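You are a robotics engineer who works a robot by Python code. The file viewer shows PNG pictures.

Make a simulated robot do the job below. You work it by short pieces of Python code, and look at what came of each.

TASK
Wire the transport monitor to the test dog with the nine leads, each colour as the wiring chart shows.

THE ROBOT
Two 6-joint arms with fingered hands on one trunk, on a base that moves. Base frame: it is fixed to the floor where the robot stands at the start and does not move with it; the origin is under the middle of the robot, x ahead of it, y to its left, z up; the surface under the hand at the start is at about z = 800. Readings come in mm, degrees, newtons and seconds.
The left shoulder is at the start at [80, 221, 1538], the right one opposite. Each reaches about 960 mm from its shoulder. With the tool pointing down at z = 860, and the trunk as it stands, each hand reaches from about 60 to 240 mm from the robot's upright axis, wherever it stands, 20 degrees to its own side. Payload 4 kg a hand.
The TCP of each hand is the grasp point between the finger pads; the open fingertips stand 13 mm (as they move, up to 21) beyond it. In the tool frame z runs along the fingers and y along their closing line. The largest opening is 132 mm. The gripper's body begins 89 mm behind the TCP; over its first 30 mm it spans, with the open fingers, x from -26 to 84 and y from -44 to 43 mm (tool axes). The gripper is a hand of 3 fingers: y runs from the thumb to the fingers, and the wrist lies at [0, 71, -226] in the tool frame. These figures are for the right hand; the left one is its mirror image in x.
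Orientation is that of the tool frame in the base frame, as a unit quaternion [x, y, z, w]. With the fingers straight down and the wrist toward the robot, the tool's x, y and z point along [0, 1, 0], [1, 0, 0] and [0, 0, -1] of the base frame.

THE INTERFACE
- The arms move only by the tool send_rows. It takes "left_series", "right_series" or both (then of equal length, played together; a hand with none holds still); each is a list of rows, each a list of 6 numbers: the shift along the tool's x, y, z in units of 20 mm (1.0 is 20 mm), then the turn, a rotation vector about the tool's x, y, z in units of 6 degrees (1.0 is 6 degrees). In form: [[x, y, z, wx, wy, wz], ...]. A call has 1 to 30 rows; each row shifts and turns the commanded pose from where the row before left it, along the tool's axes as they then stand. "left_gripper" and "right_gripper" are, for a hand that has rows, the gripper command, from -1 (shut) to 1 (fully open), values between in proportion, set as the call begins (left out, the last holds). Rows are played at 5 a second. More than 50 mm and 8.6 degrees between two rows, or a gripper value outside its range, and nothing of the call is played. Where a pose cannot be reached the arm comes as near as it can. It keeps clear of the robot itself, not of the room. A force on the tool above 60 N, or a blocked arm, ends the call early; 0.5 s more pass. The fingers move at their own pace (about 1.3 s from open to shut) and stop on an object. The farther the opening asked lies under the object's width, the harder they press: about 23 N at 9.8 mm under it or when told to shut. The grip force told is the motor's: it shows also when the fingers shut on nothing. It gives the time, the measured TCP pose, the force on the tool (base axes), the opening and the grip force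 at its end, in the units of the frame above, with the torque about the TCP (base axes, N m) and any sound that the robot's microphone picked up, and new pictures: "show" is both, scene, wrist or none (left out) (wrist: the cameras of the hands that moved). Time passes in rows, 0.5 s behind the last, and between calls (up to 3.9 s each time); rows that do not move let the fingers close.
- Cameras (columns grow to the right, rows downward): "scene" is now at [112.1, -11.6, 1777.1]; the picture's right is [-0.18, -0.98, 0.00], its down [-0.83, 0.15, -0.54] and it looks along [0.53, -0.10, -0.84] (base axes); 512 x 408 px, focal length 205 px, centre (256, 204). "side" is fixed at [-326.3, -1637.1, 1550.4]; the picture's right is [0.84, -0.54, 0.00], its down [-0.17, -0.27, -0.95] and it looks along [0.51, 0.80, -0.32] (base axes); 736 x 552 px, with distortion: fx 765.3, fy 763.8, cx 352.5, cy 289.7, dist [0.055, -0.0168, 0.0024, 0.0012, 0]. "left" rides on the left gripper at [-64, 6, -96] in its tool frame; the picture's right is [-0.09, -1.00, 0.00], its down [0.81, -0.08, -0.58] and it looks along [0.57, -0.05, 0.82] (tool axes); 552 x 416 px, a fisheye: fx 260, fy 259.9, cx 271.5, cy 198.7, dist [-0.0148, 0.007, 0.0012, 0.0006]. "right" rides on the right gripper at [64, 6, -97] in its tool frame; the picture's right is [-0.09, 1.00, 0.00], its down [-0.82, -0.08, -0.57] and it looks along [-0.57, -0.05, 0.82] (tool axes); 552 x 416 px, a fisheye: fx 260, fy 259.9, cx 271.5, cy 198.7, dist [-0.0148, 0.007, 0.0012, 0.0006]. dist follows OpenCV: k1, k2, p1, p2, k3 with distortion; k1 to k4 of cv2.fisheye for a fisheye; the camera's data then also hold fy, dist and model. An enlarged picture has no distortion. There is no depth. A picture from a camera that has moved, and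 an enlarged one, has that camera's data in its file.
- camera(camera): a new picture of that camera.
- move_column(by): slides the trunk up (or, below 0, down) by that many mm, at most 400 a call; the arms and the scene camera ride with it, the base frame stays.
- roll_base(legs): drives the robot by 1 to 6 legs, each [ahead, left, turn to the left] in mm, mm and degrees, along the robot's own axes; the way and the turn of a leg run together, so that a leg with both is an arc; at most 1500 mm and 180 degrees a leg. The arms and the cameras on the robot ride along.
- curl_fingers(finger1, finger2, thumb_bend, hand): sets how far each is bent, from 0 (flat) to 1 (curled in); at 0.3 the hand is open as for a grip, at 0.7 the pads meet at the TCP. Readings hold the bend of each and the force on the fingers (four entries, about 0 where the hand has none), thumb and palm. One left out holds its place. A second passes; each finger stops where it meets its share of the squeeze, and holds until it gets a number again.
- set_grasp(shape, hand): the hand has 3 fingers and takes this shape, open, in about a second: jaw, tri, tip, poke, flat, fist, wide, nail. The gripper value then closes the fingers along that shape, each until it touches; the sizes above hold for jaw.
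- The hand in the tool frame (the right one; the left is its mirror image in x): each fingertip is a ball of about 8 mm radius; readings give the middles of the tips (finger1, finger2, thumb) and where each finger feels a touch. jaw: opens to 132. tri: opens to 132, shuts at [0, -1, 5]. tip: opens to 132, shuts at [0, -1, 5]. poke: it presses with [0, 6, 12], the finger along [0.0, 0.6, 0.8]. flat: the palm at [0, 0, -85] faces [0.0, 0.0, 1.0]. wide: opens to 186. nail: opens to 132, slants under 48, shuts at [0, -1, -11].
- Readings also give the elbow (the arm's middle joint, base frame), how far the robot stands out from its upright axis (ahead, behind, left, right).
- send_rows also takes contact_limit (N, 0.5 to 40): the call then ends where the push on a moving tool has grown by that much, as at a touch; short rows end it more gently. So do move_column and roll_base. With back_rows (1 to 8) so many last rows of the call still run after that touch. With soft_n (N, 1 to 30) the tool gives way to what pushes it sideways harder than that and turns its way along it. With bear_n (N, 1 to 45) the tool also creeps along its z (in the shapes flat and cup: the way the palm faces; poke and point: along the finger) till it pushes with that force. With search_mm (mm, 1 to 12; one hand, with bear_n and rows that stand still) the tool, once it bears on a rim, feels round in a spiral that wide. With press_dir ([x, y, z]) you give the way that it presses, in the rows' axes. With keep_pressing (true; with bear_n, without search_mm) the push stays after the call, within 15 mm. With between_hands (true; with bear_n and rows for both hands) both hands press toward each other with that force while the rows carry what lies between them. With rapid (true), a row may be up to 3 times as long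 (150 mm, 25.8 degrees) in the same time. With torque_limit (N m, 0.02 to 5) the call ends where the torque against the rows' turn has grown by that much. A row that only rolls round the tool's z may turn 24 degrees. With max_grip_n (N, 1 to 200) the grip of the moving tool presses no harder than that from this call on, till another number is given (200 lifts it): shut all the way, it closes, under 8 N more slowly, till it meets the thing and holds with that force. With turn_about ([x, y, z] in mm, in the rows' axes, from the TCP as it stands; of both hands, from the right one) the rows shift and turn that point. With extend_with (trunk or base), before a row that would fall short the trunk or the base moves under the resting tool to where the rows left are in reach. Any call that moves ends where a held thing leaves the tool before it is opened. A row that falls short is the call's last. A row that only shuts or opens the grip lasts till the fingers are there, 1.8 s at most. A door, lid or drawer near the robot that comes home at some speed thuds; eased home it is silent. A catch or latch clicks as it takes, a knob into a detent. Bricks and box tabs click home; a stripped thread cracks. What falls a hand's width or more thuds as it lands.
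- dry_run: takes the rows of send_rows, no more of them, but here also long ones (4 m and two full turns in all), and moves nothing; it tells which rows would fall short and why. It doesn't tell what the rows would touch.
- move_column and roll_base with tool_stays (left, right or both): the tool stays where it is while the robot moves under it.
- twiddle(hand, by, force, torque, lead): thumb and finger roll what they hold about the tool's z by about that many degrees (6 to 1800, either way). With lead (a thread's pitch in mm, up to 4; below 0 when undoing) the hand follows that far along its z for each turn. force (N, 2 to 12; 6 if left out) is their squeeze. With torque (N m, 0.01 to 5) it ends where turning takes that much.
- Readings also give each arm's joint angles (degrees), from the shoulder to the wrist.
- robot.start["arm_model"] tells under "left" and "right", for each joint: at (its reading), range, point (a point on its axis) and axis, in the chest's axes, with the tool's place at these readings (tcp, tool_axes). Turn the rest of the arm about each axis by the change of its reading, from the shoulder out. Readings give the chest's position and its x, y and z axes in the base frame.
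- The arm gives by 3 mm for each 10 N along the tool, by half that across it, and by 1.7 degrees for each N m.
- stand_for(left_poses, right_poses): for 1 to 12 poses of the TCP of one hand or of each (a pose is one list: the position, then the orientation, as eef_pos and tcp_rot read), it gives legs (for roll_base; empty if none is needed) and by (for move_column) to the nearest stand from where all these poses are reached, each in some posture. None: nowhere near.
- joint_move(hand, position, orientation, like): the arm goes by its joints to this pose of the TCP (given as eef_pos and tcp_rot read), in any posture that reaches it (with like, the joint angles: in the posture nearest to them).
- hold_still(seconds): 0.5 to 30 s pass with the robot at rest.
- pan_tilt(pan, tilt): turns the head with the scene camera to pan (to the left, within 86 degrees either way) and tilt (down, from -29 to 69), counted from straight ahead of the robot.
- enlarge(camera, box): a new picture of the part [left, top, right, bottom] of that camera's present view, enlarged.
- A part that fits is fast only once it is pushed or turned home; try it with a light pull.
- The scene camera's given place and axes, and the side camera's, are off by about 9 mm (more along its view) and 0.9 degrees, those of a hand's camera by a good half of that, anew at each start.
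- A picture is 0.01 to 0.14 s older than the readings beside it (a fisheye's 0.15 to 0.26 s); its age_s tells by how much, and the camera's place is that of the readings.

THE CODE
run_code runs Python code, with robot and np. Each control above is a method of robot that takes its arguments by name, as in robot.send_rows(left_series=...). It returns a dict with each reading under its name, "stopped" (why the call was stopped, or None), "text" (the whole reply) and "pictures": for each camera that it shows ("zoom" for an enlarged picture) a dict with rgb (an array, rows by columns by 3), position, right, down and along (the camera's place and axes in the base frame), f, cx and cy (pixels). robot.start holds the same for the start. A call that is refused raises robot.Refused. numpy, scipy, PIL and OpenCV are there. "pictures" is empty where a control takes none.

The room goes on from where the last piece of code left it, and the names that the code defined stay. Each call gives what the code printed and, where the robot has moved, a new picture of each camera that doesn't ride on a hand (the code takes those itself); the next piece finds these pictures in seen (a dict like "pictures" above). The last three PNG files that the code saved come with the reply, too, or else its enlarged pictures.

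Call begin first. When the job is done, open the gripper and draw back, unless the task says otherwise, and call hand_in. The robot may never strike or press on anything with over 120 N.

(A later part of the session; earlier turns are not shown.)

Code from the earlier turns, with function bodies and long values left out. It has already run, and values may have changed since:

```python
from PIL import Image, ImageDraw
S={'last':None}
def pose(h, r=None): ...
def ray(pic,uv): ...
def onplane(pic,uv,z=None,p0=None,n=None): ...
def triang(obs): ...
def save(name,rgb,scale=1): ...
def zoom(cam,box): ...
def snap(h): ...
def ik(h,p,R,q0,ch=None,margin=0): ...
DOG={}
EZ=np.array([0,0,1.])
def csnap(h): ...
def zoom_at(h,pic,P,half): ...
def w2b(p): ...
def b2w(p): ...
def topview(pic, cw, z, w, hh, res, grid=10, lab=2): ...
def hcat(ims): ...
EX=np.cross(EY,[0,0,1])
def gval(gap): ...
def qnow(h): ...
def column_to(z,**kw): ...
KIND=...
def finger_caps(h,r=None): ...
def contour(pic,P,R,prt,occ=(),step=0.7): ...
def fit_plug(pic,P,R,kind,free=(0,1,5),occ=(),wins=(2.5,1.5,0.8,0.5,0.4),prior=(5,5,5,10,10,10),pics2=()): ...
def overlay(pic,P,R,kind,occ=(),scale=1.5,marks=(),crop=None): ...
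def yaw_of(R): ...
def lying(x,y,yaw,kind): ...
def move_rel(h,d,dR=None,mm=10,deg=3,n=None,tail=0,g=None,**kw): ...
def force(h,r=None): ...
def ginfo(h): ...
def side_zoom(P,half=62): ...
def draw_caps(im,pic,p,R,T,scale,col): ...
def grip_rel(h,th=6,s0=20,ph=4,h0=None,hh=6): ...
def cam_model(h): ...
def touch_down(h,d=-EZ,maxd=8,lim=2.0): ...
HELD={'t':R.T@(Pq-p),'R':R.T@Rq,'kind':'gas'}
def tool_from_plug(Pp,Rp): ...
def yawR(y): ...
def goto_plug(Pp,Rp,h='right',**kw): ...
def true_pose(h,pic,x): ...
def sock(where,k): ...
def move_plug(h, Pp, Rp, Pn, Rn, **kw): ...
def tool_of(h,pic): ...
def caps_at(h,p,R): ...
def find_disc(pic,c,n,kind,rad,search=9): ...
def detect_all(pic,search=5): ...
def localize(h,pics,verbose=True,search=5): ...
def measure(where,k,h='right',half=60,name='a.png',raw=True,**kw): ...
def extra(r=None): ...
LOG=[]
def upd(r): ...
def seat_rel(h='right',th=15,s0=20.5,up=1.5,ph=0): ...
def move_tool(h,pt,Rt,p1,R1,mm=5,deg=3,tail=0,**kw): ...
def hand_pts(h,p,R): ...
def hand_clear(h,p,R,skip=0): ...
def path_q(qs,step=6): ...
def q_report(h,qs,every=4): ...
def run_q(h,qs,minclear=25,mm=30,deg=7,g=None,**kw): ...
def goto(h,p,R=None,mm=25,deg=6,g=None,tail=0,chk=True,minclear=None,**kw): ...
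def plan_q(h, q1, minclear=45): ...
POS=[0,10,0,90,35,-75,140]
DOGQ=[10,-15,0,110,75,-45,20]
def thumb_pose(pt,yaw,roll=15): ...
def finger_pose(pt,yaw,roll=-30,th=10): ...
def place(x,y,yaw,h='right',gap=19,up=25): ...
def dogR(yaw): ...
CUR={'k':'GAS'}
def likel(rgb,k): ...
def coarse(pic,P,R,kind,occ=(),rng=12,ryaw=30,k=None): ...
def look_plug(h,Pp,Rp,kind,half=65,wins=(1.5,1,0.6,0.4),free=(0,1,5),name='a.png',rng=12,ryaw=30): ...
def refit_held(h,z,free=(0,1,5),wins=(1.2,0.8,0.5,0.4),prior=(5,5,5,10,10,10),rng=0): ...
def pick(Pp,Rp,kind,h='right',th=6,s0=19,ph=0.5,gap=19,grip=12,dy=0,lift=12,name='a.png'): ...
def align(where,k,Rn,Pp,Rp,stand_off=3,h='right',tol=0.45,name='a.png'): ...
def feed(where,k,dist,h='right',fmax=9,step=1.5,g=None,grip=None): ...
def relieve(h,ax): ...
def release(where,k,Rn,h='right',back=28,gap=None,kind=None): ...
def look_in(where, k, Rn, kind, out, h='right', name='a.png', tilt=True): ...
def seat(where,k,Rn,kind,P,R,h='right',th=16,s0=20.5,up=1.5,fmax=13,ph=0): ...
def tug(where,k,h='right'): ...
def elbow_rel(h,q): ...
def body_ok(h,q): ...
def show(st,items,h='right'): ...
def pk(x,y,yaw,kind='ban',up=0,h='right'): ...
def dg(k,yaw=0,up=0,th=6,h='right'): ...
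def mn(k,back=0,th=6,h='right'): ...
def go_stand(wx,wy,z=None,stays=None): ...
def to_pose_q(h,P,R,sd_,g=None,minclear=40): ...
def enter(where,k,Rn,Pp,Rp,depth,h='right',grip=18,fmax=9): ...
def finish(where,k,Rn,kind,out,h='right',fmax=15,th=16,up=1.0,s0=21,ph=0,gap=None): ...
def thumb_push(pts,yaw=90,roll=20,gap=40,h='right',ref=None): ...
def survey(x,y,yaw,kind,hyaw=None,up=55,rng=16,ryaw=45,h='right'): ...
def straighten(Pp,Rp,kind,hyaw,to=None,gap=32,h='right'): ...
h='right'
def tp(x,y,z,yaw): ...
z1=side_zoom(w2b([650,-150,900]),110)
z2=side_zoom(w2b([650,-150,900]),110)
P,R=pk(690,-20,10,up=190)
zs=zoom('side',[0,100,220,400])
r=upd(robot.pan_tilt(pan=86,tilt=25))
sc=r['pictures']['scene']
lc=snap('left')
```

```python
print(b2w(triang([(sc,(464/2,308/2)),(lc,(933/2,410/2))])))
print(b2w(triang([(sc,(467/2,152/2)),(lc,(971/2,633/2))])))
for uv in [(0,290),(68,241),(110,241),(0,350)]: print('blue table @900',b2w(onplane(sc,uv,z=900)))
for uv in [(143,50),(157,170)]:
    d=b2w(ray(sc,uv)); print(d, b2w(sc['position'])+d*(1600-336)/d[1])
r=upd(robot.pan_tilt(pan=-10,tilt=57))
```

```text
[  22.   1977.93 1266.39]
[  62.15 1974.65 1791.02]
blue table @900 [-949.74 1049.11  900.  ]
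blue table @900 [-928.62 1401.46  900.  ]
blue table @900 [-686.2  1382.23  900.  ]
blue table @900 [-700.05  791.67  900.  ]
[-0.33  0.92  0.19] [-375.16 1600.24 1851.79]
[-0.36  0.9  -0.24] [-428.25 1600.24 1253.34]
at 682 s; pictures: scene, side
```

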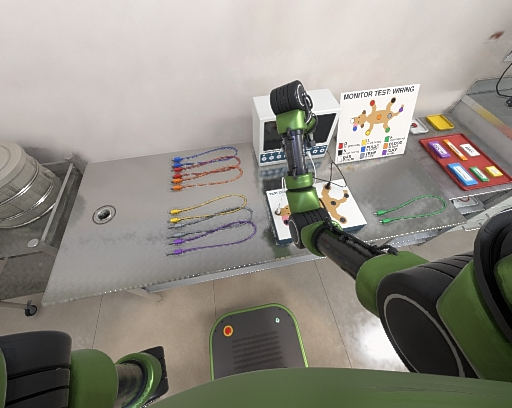

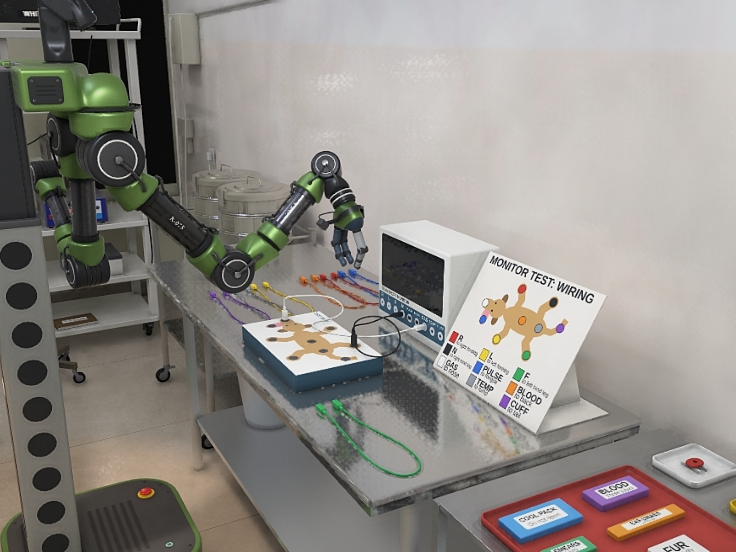

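```python
column_to(1340)
go_stand(-20,230)
P,R=pk(470,230-412,90,'jack',up=200)
to_pose_q(h,P,R,POS,g=gval(24))
go_stand(-20,880,1320)
print(b2w(pose(h)[0]))
CUR['k']='CUFF'; k='CUFF'
P,R=pk(460,460,90,'jack',up=130); goto(h,P,R,tail=2)
pic=csnap(h); z=zoom_at(h,pic,w2b([500,455,806]),110)
hcat([topview(z,(500,455),806,200,200,0.25,10),Image.fromarray(pic['rgb']).resize((1060,800))]).save('a.png')
```

```text
chest [62.5, 228.2, 1337.5] None
base [-2.8, 233.8, -5.1] None
plan clear 100
q [  33.7   21.2    0.   119.    26.  -106.6  163.1] min clear 100
base [60.0, 880.1, -5.3] None
chest [60.5, 878.1, 1322.9] None
[480.68 449.73 997.7 ]
at 706 s; pictures: scene, side, a.png
```

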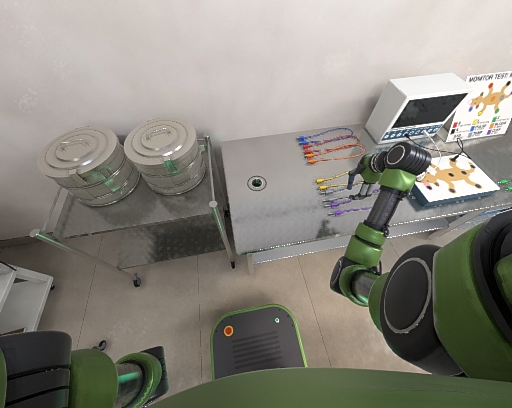

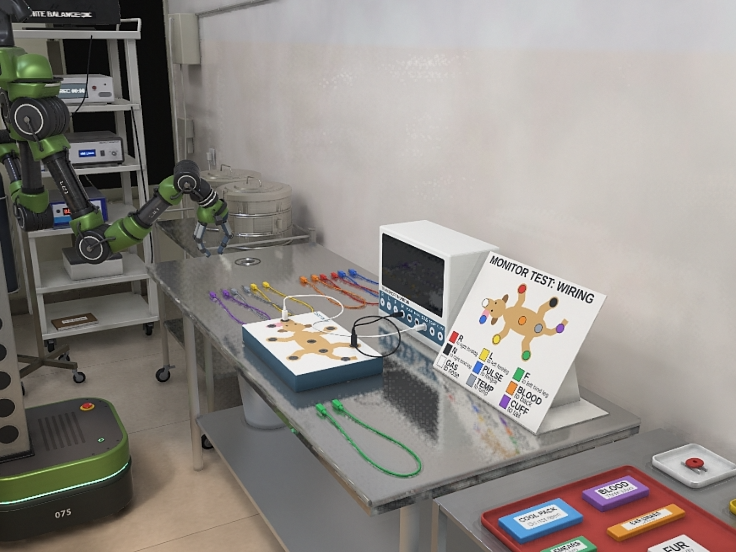

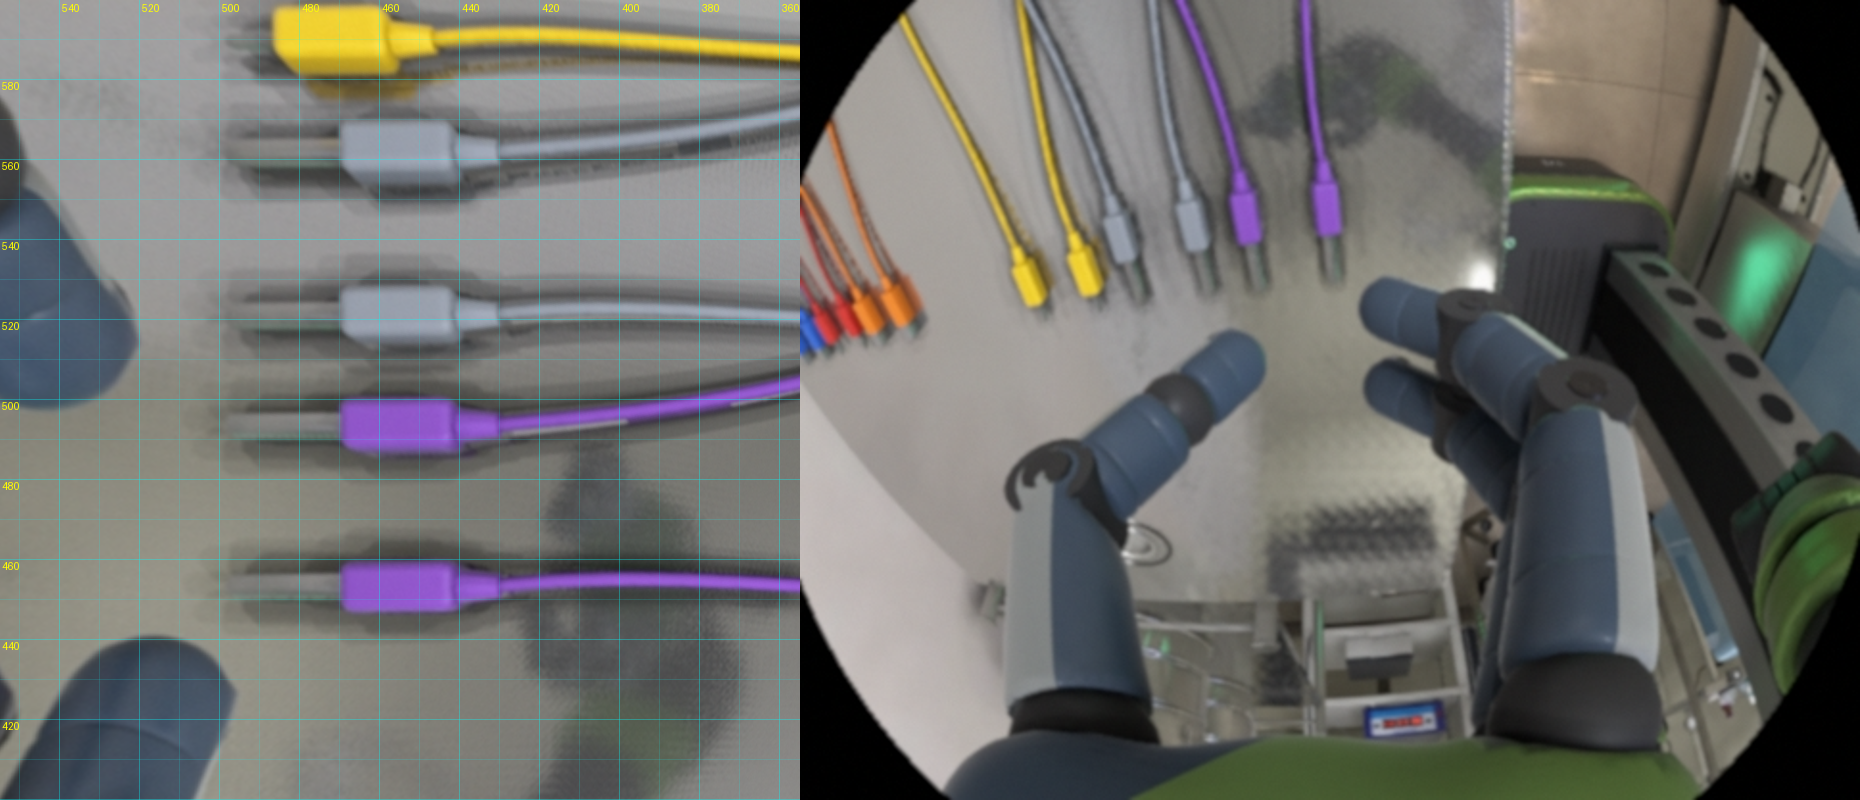

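```python
L=KIND['jack']['L']
Pp,Rp=survey(453,467,90,'jack',up=40,rng=8,ryaw=12)
```

```text
plug [452.63 466.05 806.  ] yaw 90.3 score 0.78 inl 0.96 196 cam-eef [ 0.   -0.33 -0.06]
at 708 s; pictures: scene, side, a.png
```

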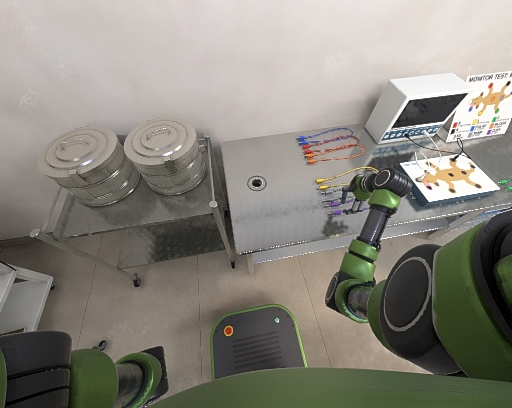

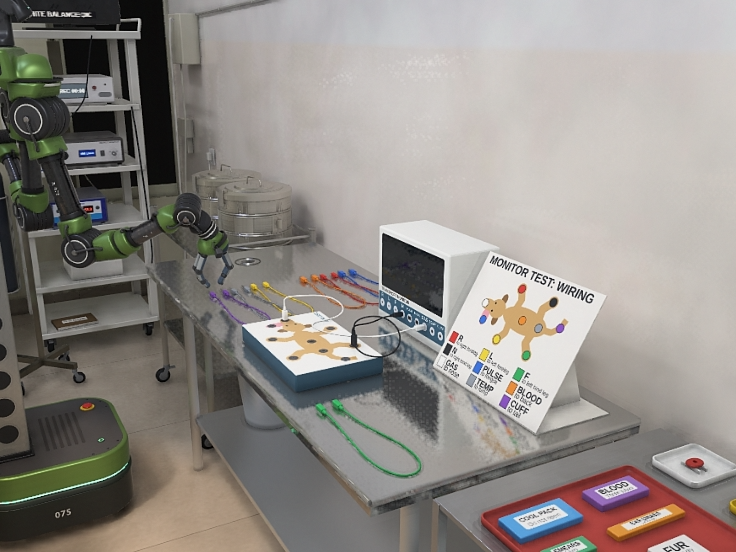

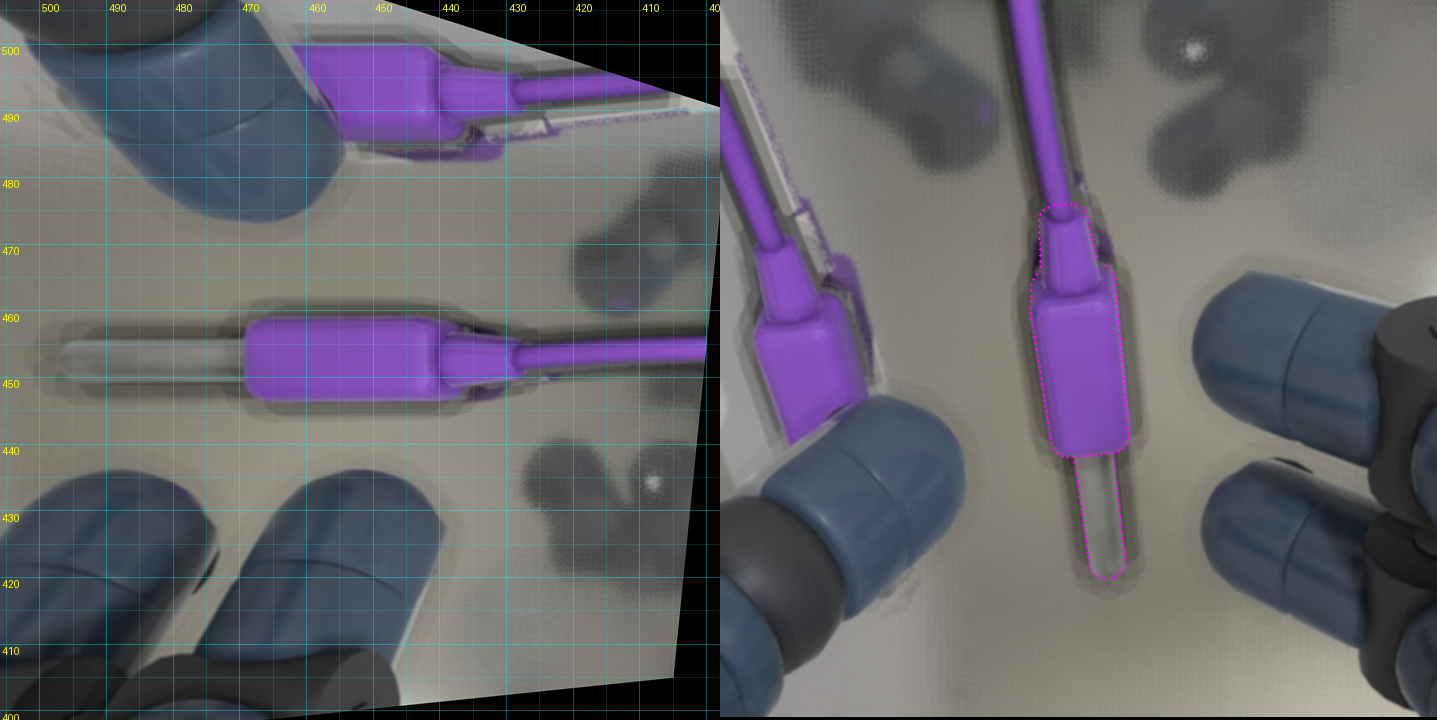

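```python
pick(Pp,Rp,'jack')
for st in [(-30,80,1320),(-30,0,1320),(-80,0,1320),(-80,-50,1300)]:
    show(st,[('y%d'%y,dg('CUFF',y,up=u),DOGQ) for y,u in [(0,0),(15,0),(15,100),(25,0)]])
```

```text
plug [453.7  466.47 806.  ] yaw 90.2 score 0.8 inl 0.98 197 cam-eef [ 0.3  -1.25  0.12]
gap 17.3 gf 0.0 tips [[12.3, 16.5, 5.8], [-12.8, 17.4, 5.4], [0.0, -17.8, 4.3]] ff [2.3, 0.0, 0.1, 0.0, 0.1, 0.1] F [-0.49  0.06  2.08] T [-0.06, 0.06, 0.02] p [454.34 446.71 816.2 ] stop None [('right_touch', [[15.9, 15.8, 15.2], None, None])]
gap 8.5 gf 11.6 tips [[12.3, 12.4, 5.1], [-11.8, 11.4, 5.3], [0.0, -12.3, 3.0]] ff [7.0, 6.1, 0.0, 0.0, 11.5, 0.0] F [-0.81 -0.16  2.58] T [-0.05, 0.06, -0.02] p [454.73 446.84 815.6 ] stop None [('right_touch', [[9.3, 7.9, 8.6], [-10.9, 5.2, 5.4], [-1.5, -6.0, 3.5]])]
held t [-19.92  -1.67  11.93] axis [-0.99 -0.1   0.1 ] moved [-1.6  -1.92  0.15] inl 0.87 123
gap 8.0 gf 8.5 tips [[12.3, 12.4, 5.1], [-12.0, 12.5, 4.9], [0.5, -11.4, 4.0]] ff [3.5, 4.4, 0.1, 0.0, 8.4, 0.0] F [ 0.19 -0.22  0.01] T [0.02, -0.04, -0.02] p [453.92 448.08 827.2 ] stop None [('right_touch', [[7.5, 7.0, 4.6], [-11.5, 6.0, 5.4], [-1.0, -5.9, 3.8]])]
held t [-20.04  -1.78  11.94] axis [-0.99 -0.1   0.1 ] moved [-0.12 -0.11  0.01] inl 0.76 127
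stand (-30, 80, 1320)
    y0 [ 31. -11.  98.  86. -70.   2.] err 0.0 margin 45 arm 57 body 37
    y15 [ 37.  -3.  89.  85. -91.   1.] err 0.0 margin 24 arm 48 body 82
    y15 [ 37.  -3. 106.  86. -92.  17.] err 0.0 margin 23 arm 147 body 81
    y25 [  38.    4.   82.   84. -103.   -1.] err 0.1 margin 12 arm 46 body 115
stand (-30, 0, 1320)
    y0 [ 16. -16. 102.  87. -56.   2.] err 0.0 margin 45 arm 57 body 9
    y15 [ 25.  -9.  96.  86. -79.   2.] err 0.1 margin 36 arm 49 body 47
    y15 [ 25.  -9. 113.  83. -81.  19.] err 0.0 margin 34 arm 147 body 46
    y25 [ 28.  -3.  90.  85. -93.   1.] err 0.0 margin 22 arm 46 body 81
stand (-80, 0, 1320)
    y0 [ 14.  -8.  95.  86. -53.   4.] err 0.0 margin 43 arm 57 body 49
    y15 [ 22.  -2.  89.  86. -76.   2.] err 0.0 margin 39 arm 49 body 90
    y15 [ 22.  -2. 106.  82. -78.  19.] err 0.0 margin 37 arm 147 body 88
    y25 [ 25.   4.  82.  85. -89.   0.] err 0.0 margin 26 arm 46 body 123
stand (-80, -50, 1300)
    y0 [  5. -10. 100.  83. -45.   9.] err 0.1 margin 35 arm 57 body 38
    y15 [ 14.  -5.  95.  85. -69.   6.] err 0.0 margin 46 arm 48 body 73
    y15 [ 14.  -4. 111.  79. -71.  24.] err 0.0 margin 36 arm 147 body 77
    y25 [ 18.   1.  89.  85. -83.   5.] err 0.1 margin 32 arm 46 body 105
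at 718 s; pictures: scene, side, a.png
```

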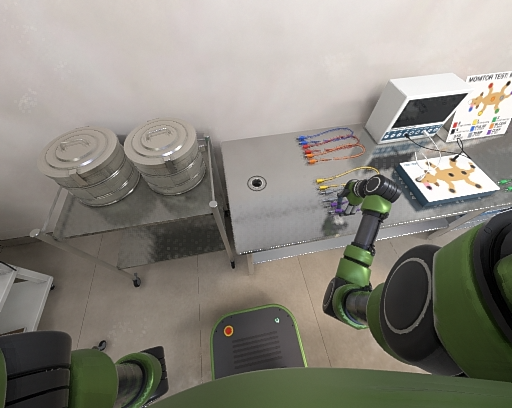

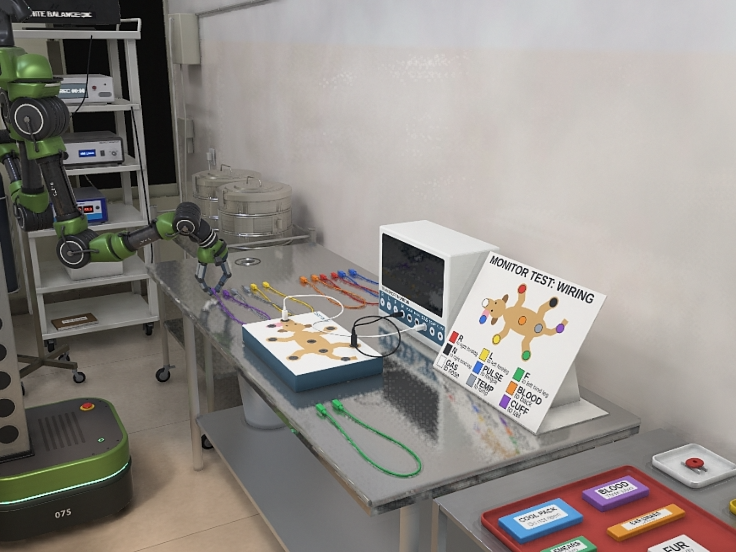

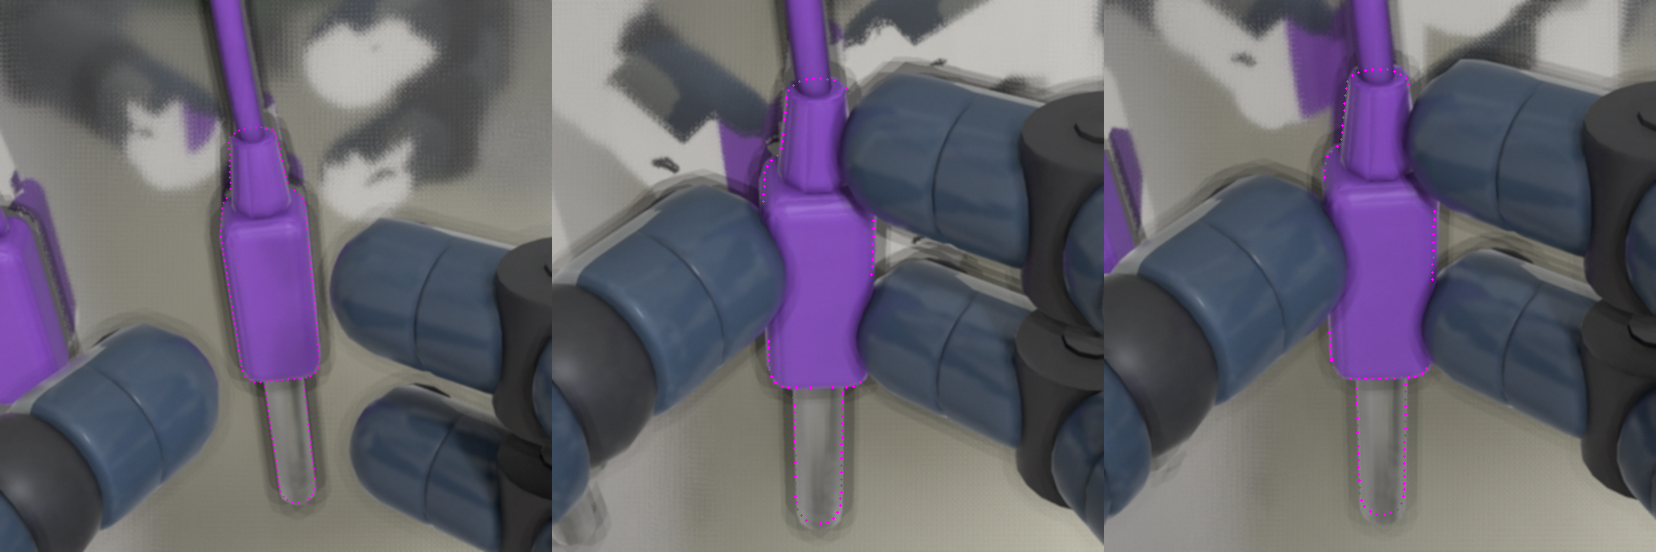

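```python
goto_plug(w2b([450,465,900]),yawR(100),mm=15,deg=4)
goto_plug(w2b([435,465,960]),yawR(150),mm=15,deg=5); print(qnow(h))
go_stand(-140,500); ginfo(h)
z1=side_zoom(w2b([480,200,850]),90)
go_stand(-140,300); ginfo(h)
z2=side_zoom(w2b([480,200,850]),90)
hcat([z1['rgb'],z2['rgb']]).save('a.png')
sc=S['last']['pictures']['scene']; topview(sc,(560,200),802,800,500,0.8,50,2).save('b.png')
```

```text
Traceback (most recent call last):
  File "code106", line 2, in <module>
    goto_plug(w2b([435,465,960]),yawR(150),mm=15,deg=5); print(qnow(h))
    ~~~~~~~~~^^^^^^^^^^^^^^^^^^^^^^^^^^^^^^^^^^^^^^^^^^
  File "code40", line 4, in goto_plug
    P,R=tool_from_plug(Pp,Rp); return goto(h,P,R,**kw)
                                      ~~~~^^^^^^^^^^^^
Exception: path check 5/8: err 18.0 jump 3.4 clear 148 q [  37.14   18.27    0.    110.22   46.91 -115.    125.87]
at 720 s; pictures: scene, side
```

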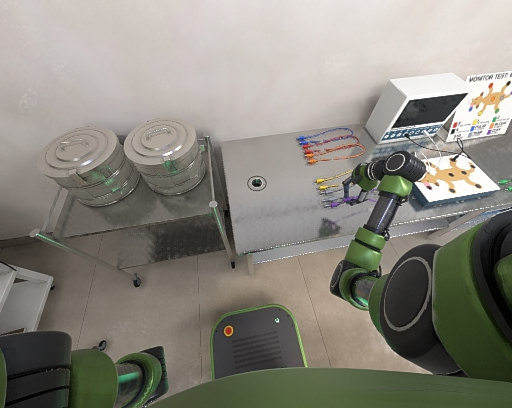

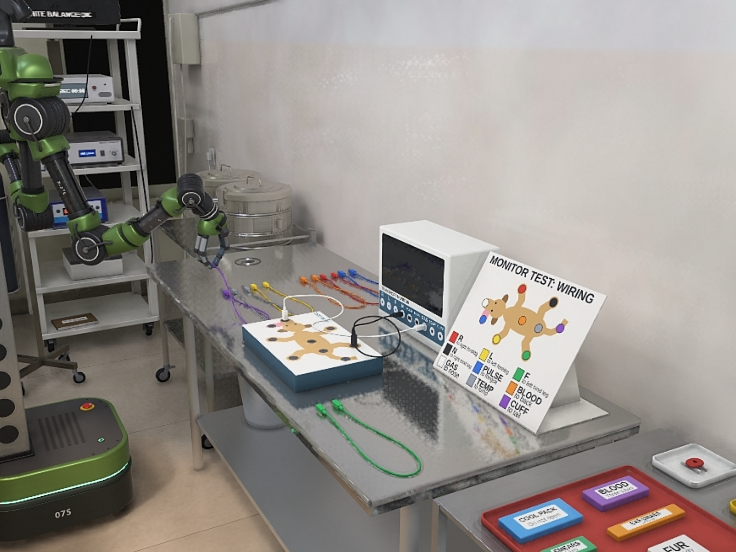

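```python
def tpd(x,y,z,yaw): return tool_from_plug(w2b([x,y,z]),dogR(yaw))
show((-20,880,1320),[('a',tpd(520,465,970,-25),DOGQ),('b',tpd(520,465,970,-10),DOGQ),('c',tpd(500,400,970,-30),DOGQ)])
q1,e=ik(h,*tpd(520,465,970,-20),DOGQ); print(q1,e)
q_report(h,path_q([qnow(h),q1],10),1)
```

```text
stand (-20, 880, 1320)
    a [ 35. -16. 124.  65. -55.  29.] err 0.0 margin 23 arm 193 body 10
    b [ 45. -10. 119.  77. -78.  21.] err 0.0 margin 28 arm 194 body 46
    c [ 44. -14. 122.  67. -59.  27.] err 0.0 margin 25 arm 199 body 29
[ 38.75 -14.61   0.   122.62  70.34 -62.98  24.67] 0.04020792332500733
   [ 38.  11. 114.  38. -98. 133.] [460. 442. 904.] clear 88
   [ 38.   8. 115.  41. -95. 123.] [469. 442. 898.] clear 81
   [ 38.   6. 115.  44. -92. 114.] [480. 443. 896.] clear 77
   [ 38.   4. 116.  47. -88. 104.] [490. 445. 897.] clear 76
   [ 38.   1. 117.  50. -85.  94.] [500. 448. 901.] clear 79
   [ 38.  -1. 118.  53. -82.  84.] [509. 451. 908.] clear 85
   [ 38.  -3. 119.  56. -79.  74.] [515. 454. 917.] clear 94
   [ 38.  -5. 119.  59. -76.  64.] [520. 458. 929.] clear 106
   [ 39.  -8. 120.  62. -73.  54.] [522. 461. 943.] clear 120
   [ 39. -10. 121.  64. -69.  44.] [521. 464. 959.] clear 136
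   [ 39. -12. 122.  67. -66.  35.] [517. 466. 975.] clear 153
   [ 39. -15. 123.  70. -63.  25.] [511. 469. 991.] clear 159
at 720 s; pictures: none, as the robot has not moved
```

```python
q1,e=ik(h,*tpd(520,465,975,-8),DOGQ); run_q(h,[q1],mm=20,deg=6)
go_stand(-150,800); go_stand(-150,450); ginfo(h)
z1=side_zoom(w2b([480,200,850]),90)
go_stand(-150,250); ginfo(h)
z2=side_zoom(w2b([480,200,850]),90)
hcat([z1['rgb'],z2['rgb']]).save('a.png')
sc=S['last']['pictures']['scene']; topview(sc,(560,200),802,800,500,0.8,50,2).save('b.png')
```

```text
q [ 45.8  -8.9   0.  118.3  77.3 -80.6  21.1] min clear 77
NOTE ['stops so far: 1', "stopped in leg 1: the robot was blocked (the scanner: something stands in the base's way); the commanded pose is now the measured one"]
base [-32.8, 829.5, -4.7] stopped in leg 1: the robot was blocked (the scanner: something stands in the base's way); the commanded pose is now the measured one
NOTE ['stops so far: 1']
base [-111.5, 467.2, -5.1] None
gap 7.1 gf 8.4 tips [[12.3, 12.4, 5.1], [-10.8, 12.1, 4.9], [-0.6, -12.6, 4.1]] ff [3.5, 3.4, 0.1, 0.0, 7.0, 0.1] F [ 0.1   0.01 -0.1 ] T [-0.01, -0.01, 0.01] p [382.15  44.72 992.3 ] stop None [('right_touch', [[6.9, 6.8, 5.0], [-10.6, 5.2, 4.7], [-0.8, -5.7, 4.1]])]
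NOTE ['stops so far: 1']
base [-123.3, 258.4, -4.8] None
gap 7.1 gf 8.5 tips [[12.3, 12.4, 5.1], [-10.8, 12.1, 4.9], [-0.6, -12.6, 4.1]] ff [3.6, 3.6, 0.0, 0.0, 7.1, 0.0] F [ 0.1   0.01 -1.3 ] T [0.0, -0.02, 0.0] p [ 385.36 -163.7   991.7 ] stop None [('right_touch', [[6.8, 7.3, 5.2], [-11.2, 5.1, 4.8], [-1.3, -5.7, 3.5]])]
at 738 s; pictures: scene, side, a.png, b.png
```

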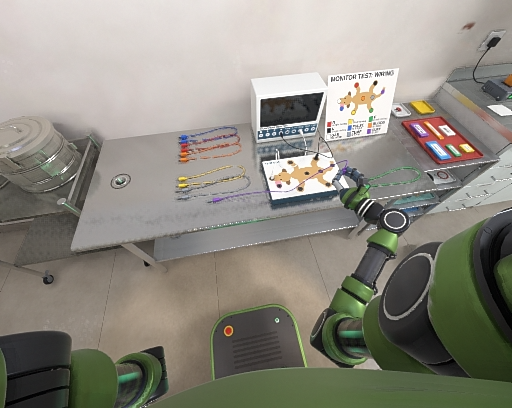

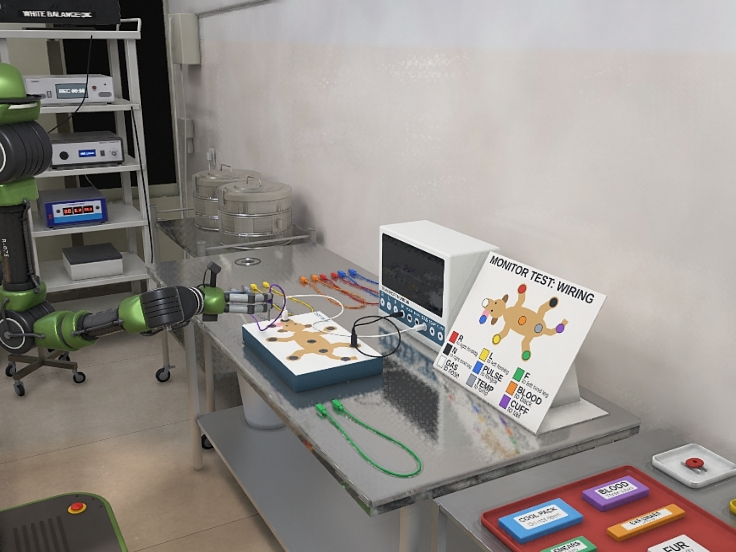

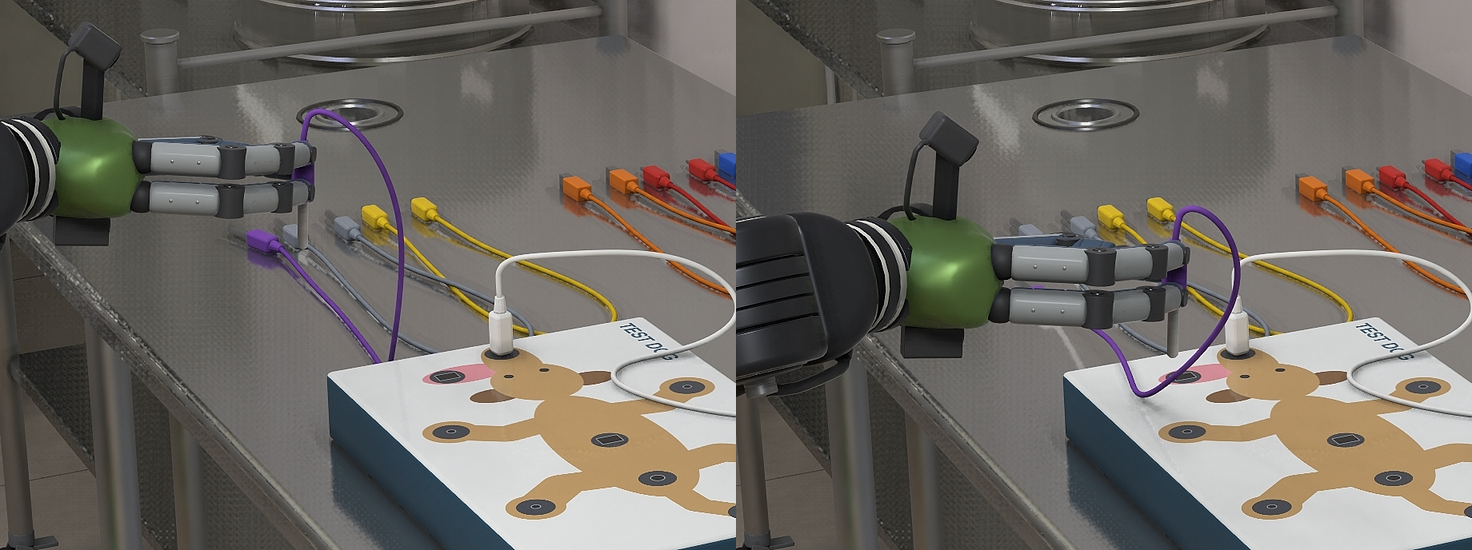

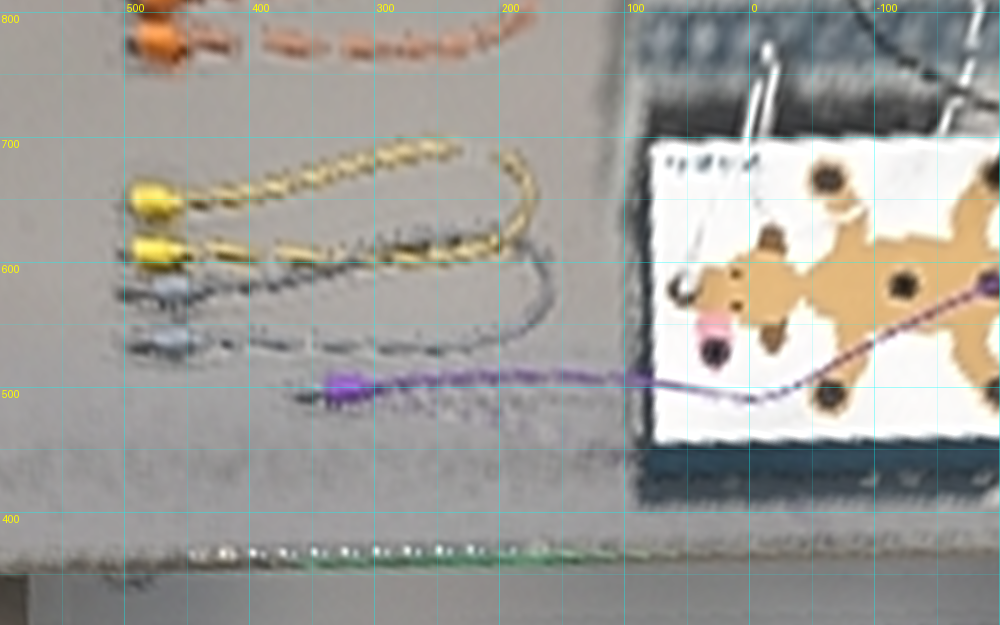

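```python
goto_plug(w2b([450,-180,960]),dogR(-5),mm=15,deg=4)
go_stand(-80,10,stays='right')
Rn=dogR(8)
goto_plug(DOG[k]+EZ*(L+50),Rn,mm=15,deg=4)
goto_plug(DOG[k]+EZ*(L+14),Rn,mm=8,tail=3); ginfo(h)
Pp,Rp,tip=measure('d',k,half=66)
```

```text
NOTE ['stops so far: 1']
NOTE ['stops so far: 1']
base [-83.2, 16.9, -4.7] None
NOTE ['stops so far: 1']
NOTE ['stops so far: 1']
gap 7.7 gf 7.9 tips [[11.9, 10.3, 5.3], [-11.7, 10.6, 4.3], [-0.8, -12.0, 3.9]] ff [3.7, 3.9, 0.0, 0.1, 7.3, 0.0] F [-0.05  0.19 -0.14] T [0.0, -0.01, 0.01] p [ 538.14 -231.95  910.3 ] stop None [('right_touch', [[8.0, 6.6, 6.7], [-12.0, 5.2, 4.7], [-0.8, -6.3, 4.2]])]
loc ['dR', 'mR', 'mL', 'mF', 'dBLOOD', 'dCUFF', 'mCUFF', 'dCUFF*'] [1.78 0.37 1.51] [-0.05 -0.04 -0.02 -0.53 -0.53] sd [0.23 0.25 0.37] rms 0.57
held t [-21.11  -1.42  12.06] axis [-0.99 -0.1   0.1 ] moved [-1.07  0.35  0.12] inl 0.54 105
socket - tip (work) [ -0.43   0.98 -12.94] axis [-0. -0. -1.] top [-0.99 -0.14  0.  ] cam-eef [-0.11  0.5   0.11]
at 748 s; pictures: scene, side, a.png
```

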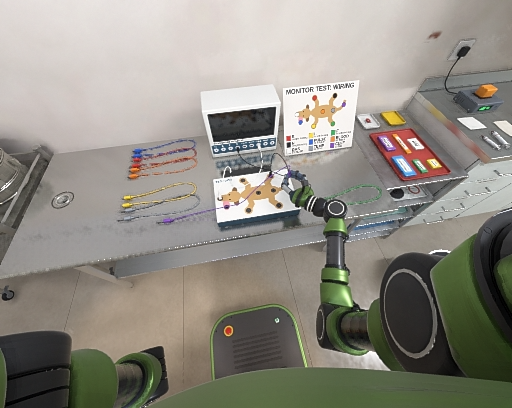

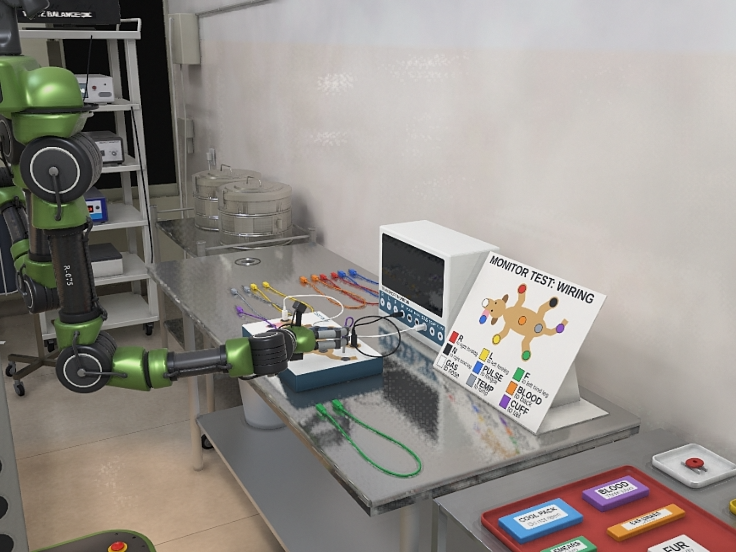

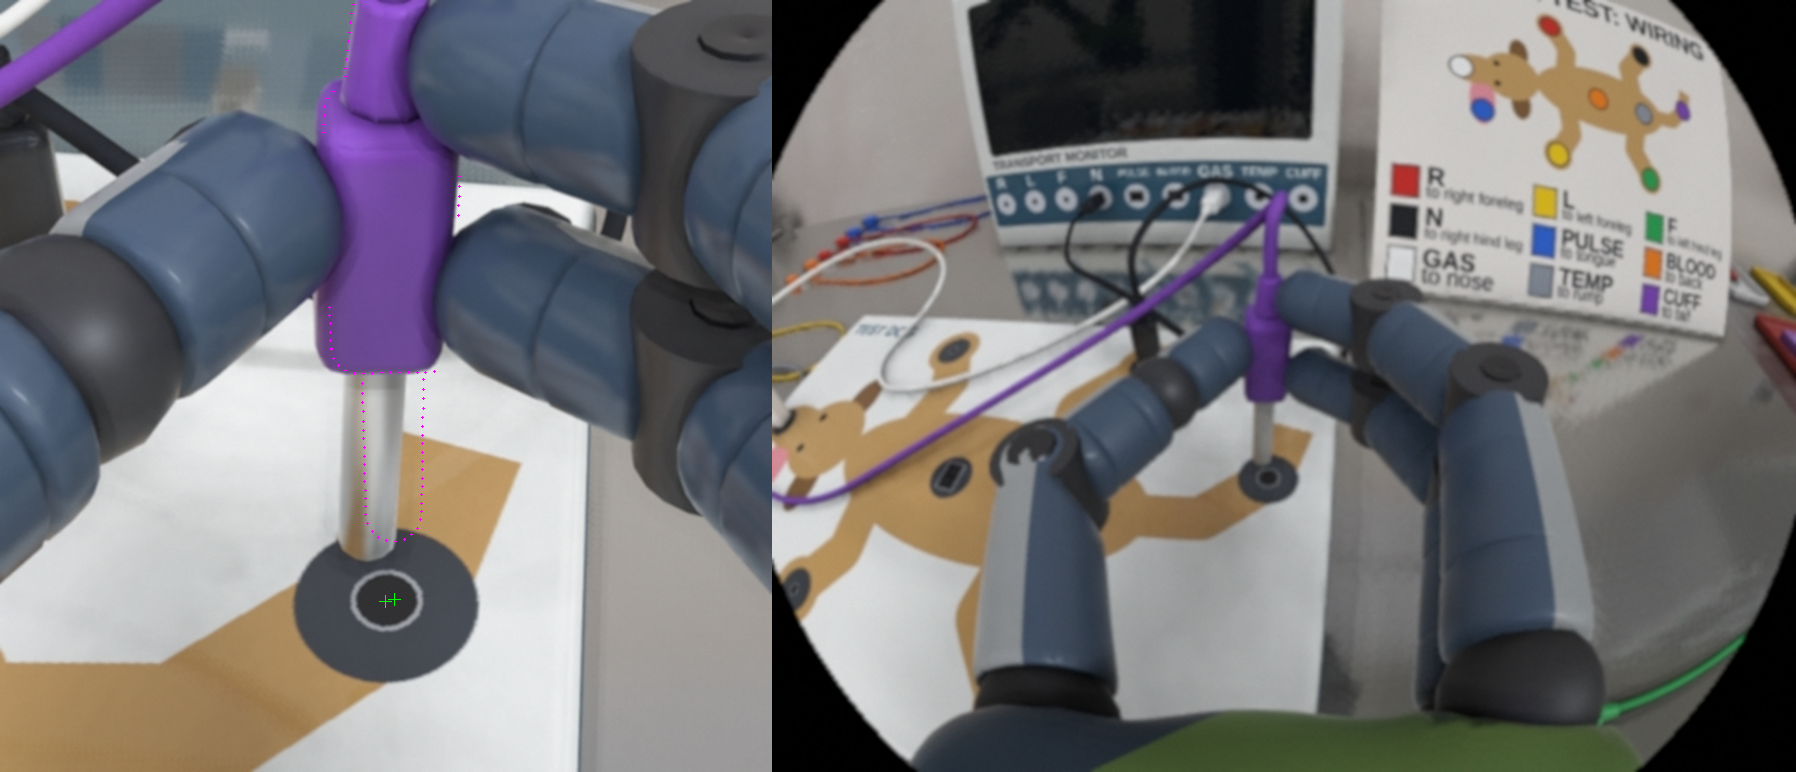

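```python
def upd(r):
    if 'left_eef_pos' in r:
        S['last']=r; e=[l for l in extra(r) if 'the force on the tool changed by as much' not in l and l!='taken' and not l.startswith('stops so far')]
        if e: print('NOTE',e); LOG.append((r.get('clock'),e))
    return r
H0=dict(HELD)
Pp,Rp,tip=measure('d',k,half=66,name=None,wins=(4,3,2,1,0.5,0.4)); im0=S['im']
Pp,Rp,tip=measure('d',k,half=66,name=None,wins=(2.5,2,1,0.5,0.4),free=(0,1,4,5)); im1=S['im']
zs=side_zoom(DOG[k]+EZ*35,40)
hcat([im0,im1,overlay(zs,Pp,Rp,'jack',scale=1.4,marks=[DOG[k]])]).resize((1900,570)).save('a.png')
```

```text
loc ['dR', 'mR', 'mL', 'mF', 'dBLOOD', 'dCUFF', 'mCUFF', 'dCUFF*'] [1.79 0.37 1.52] [-0.04 -0.05 -0.01 -0.55 -0.56] sd [0.23 0.25 0.37] rms 0.58
held t [-20.95  -2.93  12.03] axis [-0.98 -0.15  0.1 ] moved [ 0.16 -1.5  -0.03] inl 0.9 105
socket - tip (work) [ -0.02  -2.01 -13.02] axis [-0.01  0.05 -1.  ] top [-0.99 -0.14  0.  ] cam-eef [-0.1   0.51  0.13]
loc ['dR', 'mR', 'mL', 'mF', 'dBLOOD', 'dCUFF', 'mCUFF', 'dCUFF*'] [1.78 0.37 1.53] [-0.05 -0.03 -0.02 -0.51 -0.52] sd [0.23 0.25 0.37] rms 0.57
held t [-21.42  -3.03  12.07] axis [-0.99 -0.15  0.01] moved [-0.48 -0.1   0.05] inl 0.86 110
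socket - tip (work) [  2.76  -1.73 -12.65] axis [-0.1   0.04 -0.99] top [-0.99 -0.14  0.09] cam-eef [-0.12  0.5   0.11]
at 748 s; pictures: a.png
```

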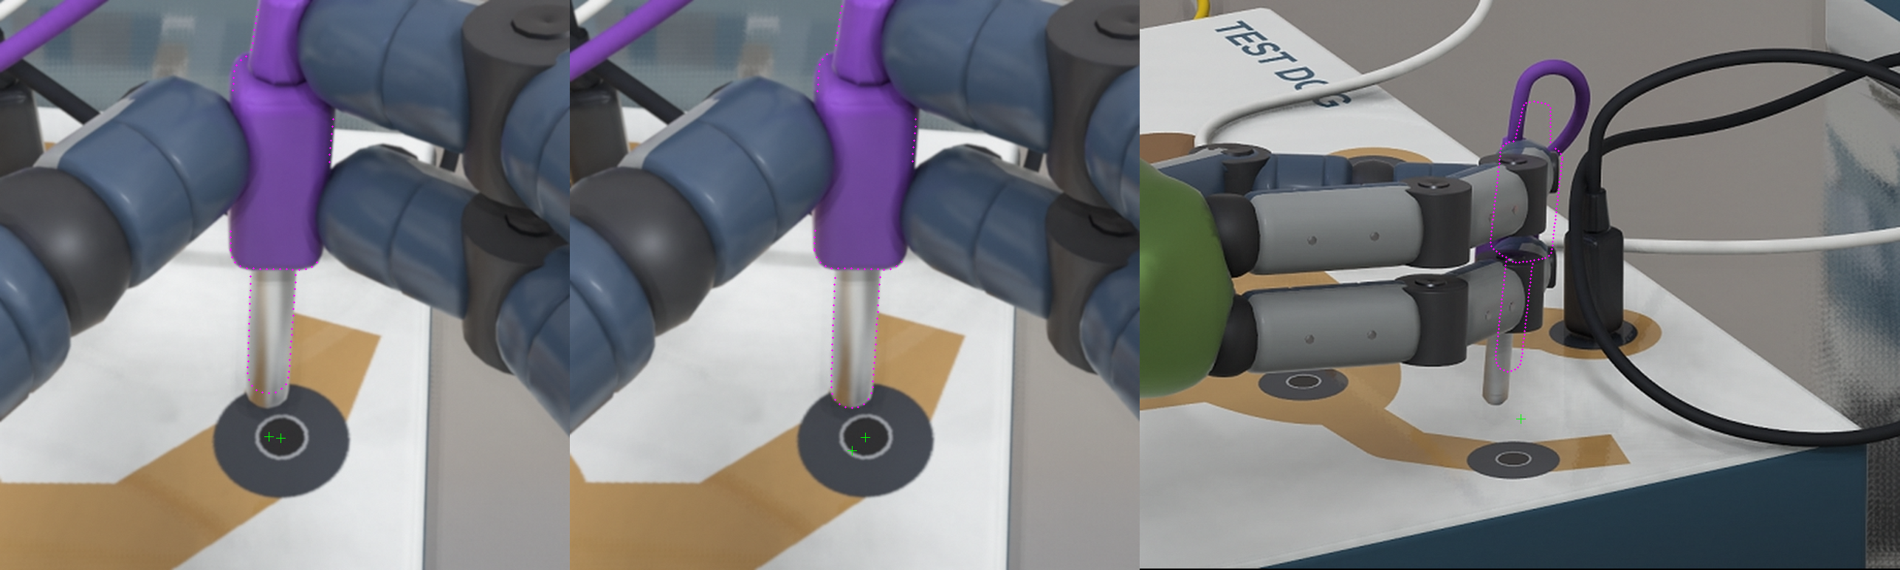

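```python
_measure0=measure
MKW={}
def measure(where,k,h='right',**kw):
    a=dict(MKW); a.update(kw); return _measure0(where,k,h,**a)
MKW.update(half=66,free=(0,1,4,5),wins=(2.5,1.5,1,0.5,0.4),prior=(5,5,5,10,5,10))
Pp,Rp,tip=align('d',k,Rn,Pp,Rp,stand_off=4,name=None); im0=S['im']
zs=side_zoom(DOG[k]+EZ*30,35)
hcat([im0,Image.fromarray(zs['rgb']).resize((1030,772),Image.LANCZOS)]).save('a.png')
```

```text
loc ['mR', 'mL', 'mF', 'dBLOOD', 'mBLOOD', 'dCUFF*'] [2.59 0.14 1.8 ] [-0.01 -0.02 -0.09 -0.59 -0.56] sd [0.31 0.31 0.43] rms 0.76
held t [-21.55  -3.04  12.08] axis [-0.99 -0.15  0.01] moved [-0.13 -0.01  0.  ] inl 0.88 110
socket - tip (work) [-0.87 -0.21 -4.09] axis [ 0.  0. -1.] top [-0.99 -0.14 -0.  ] cam-eef [-0.19  1.59  0.11]
loc ['mR', 'mL', 'mF', 'dBLOOD', 'mBLOOD', 'dCUFF*'] [2.23 0.69 2.63] [-0.01 -0.02 -0.04 -0.34 -0.62] sd [0.31 0.3  0.43] rms 0.77
held t [-21.52  -3.05  12.08] axis [-0.99 -0.15  0.01] moved [ 0.03 -0.01 -0.  ] inl 0.88 109
socket - tip (work) [ 0.46  0.32 -3.27] axis [ 0.  0. -1.] top [-0.99 -0.13 -0.  ] cam-eef [-0.32  1.13 -0.53]
loc ['dR', 'mR', 'mL', 'mF', 'dBLOOD', 'dCUFF*'] [3.12 2.02 1.82] [-0.02 -0.05 -0.03 -0.41 -0.45] sd [0.33 0.31 0.44] rms 0.85
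held t [-21.58  -3.07  12.08] axis [-0.99 -0.15  0.01] moved [-0.05 -0.02  0.  ] inl 0.86 109
socket - tip (work) [-0.2   0.04 -4.63] axis [-0.   -0.01 -1.  ] top [-0.99 -0.14  0.  ] cam-eef [-0.75  0.01 -0.87]
at 751 s; pictures: scene, side, a.png
```

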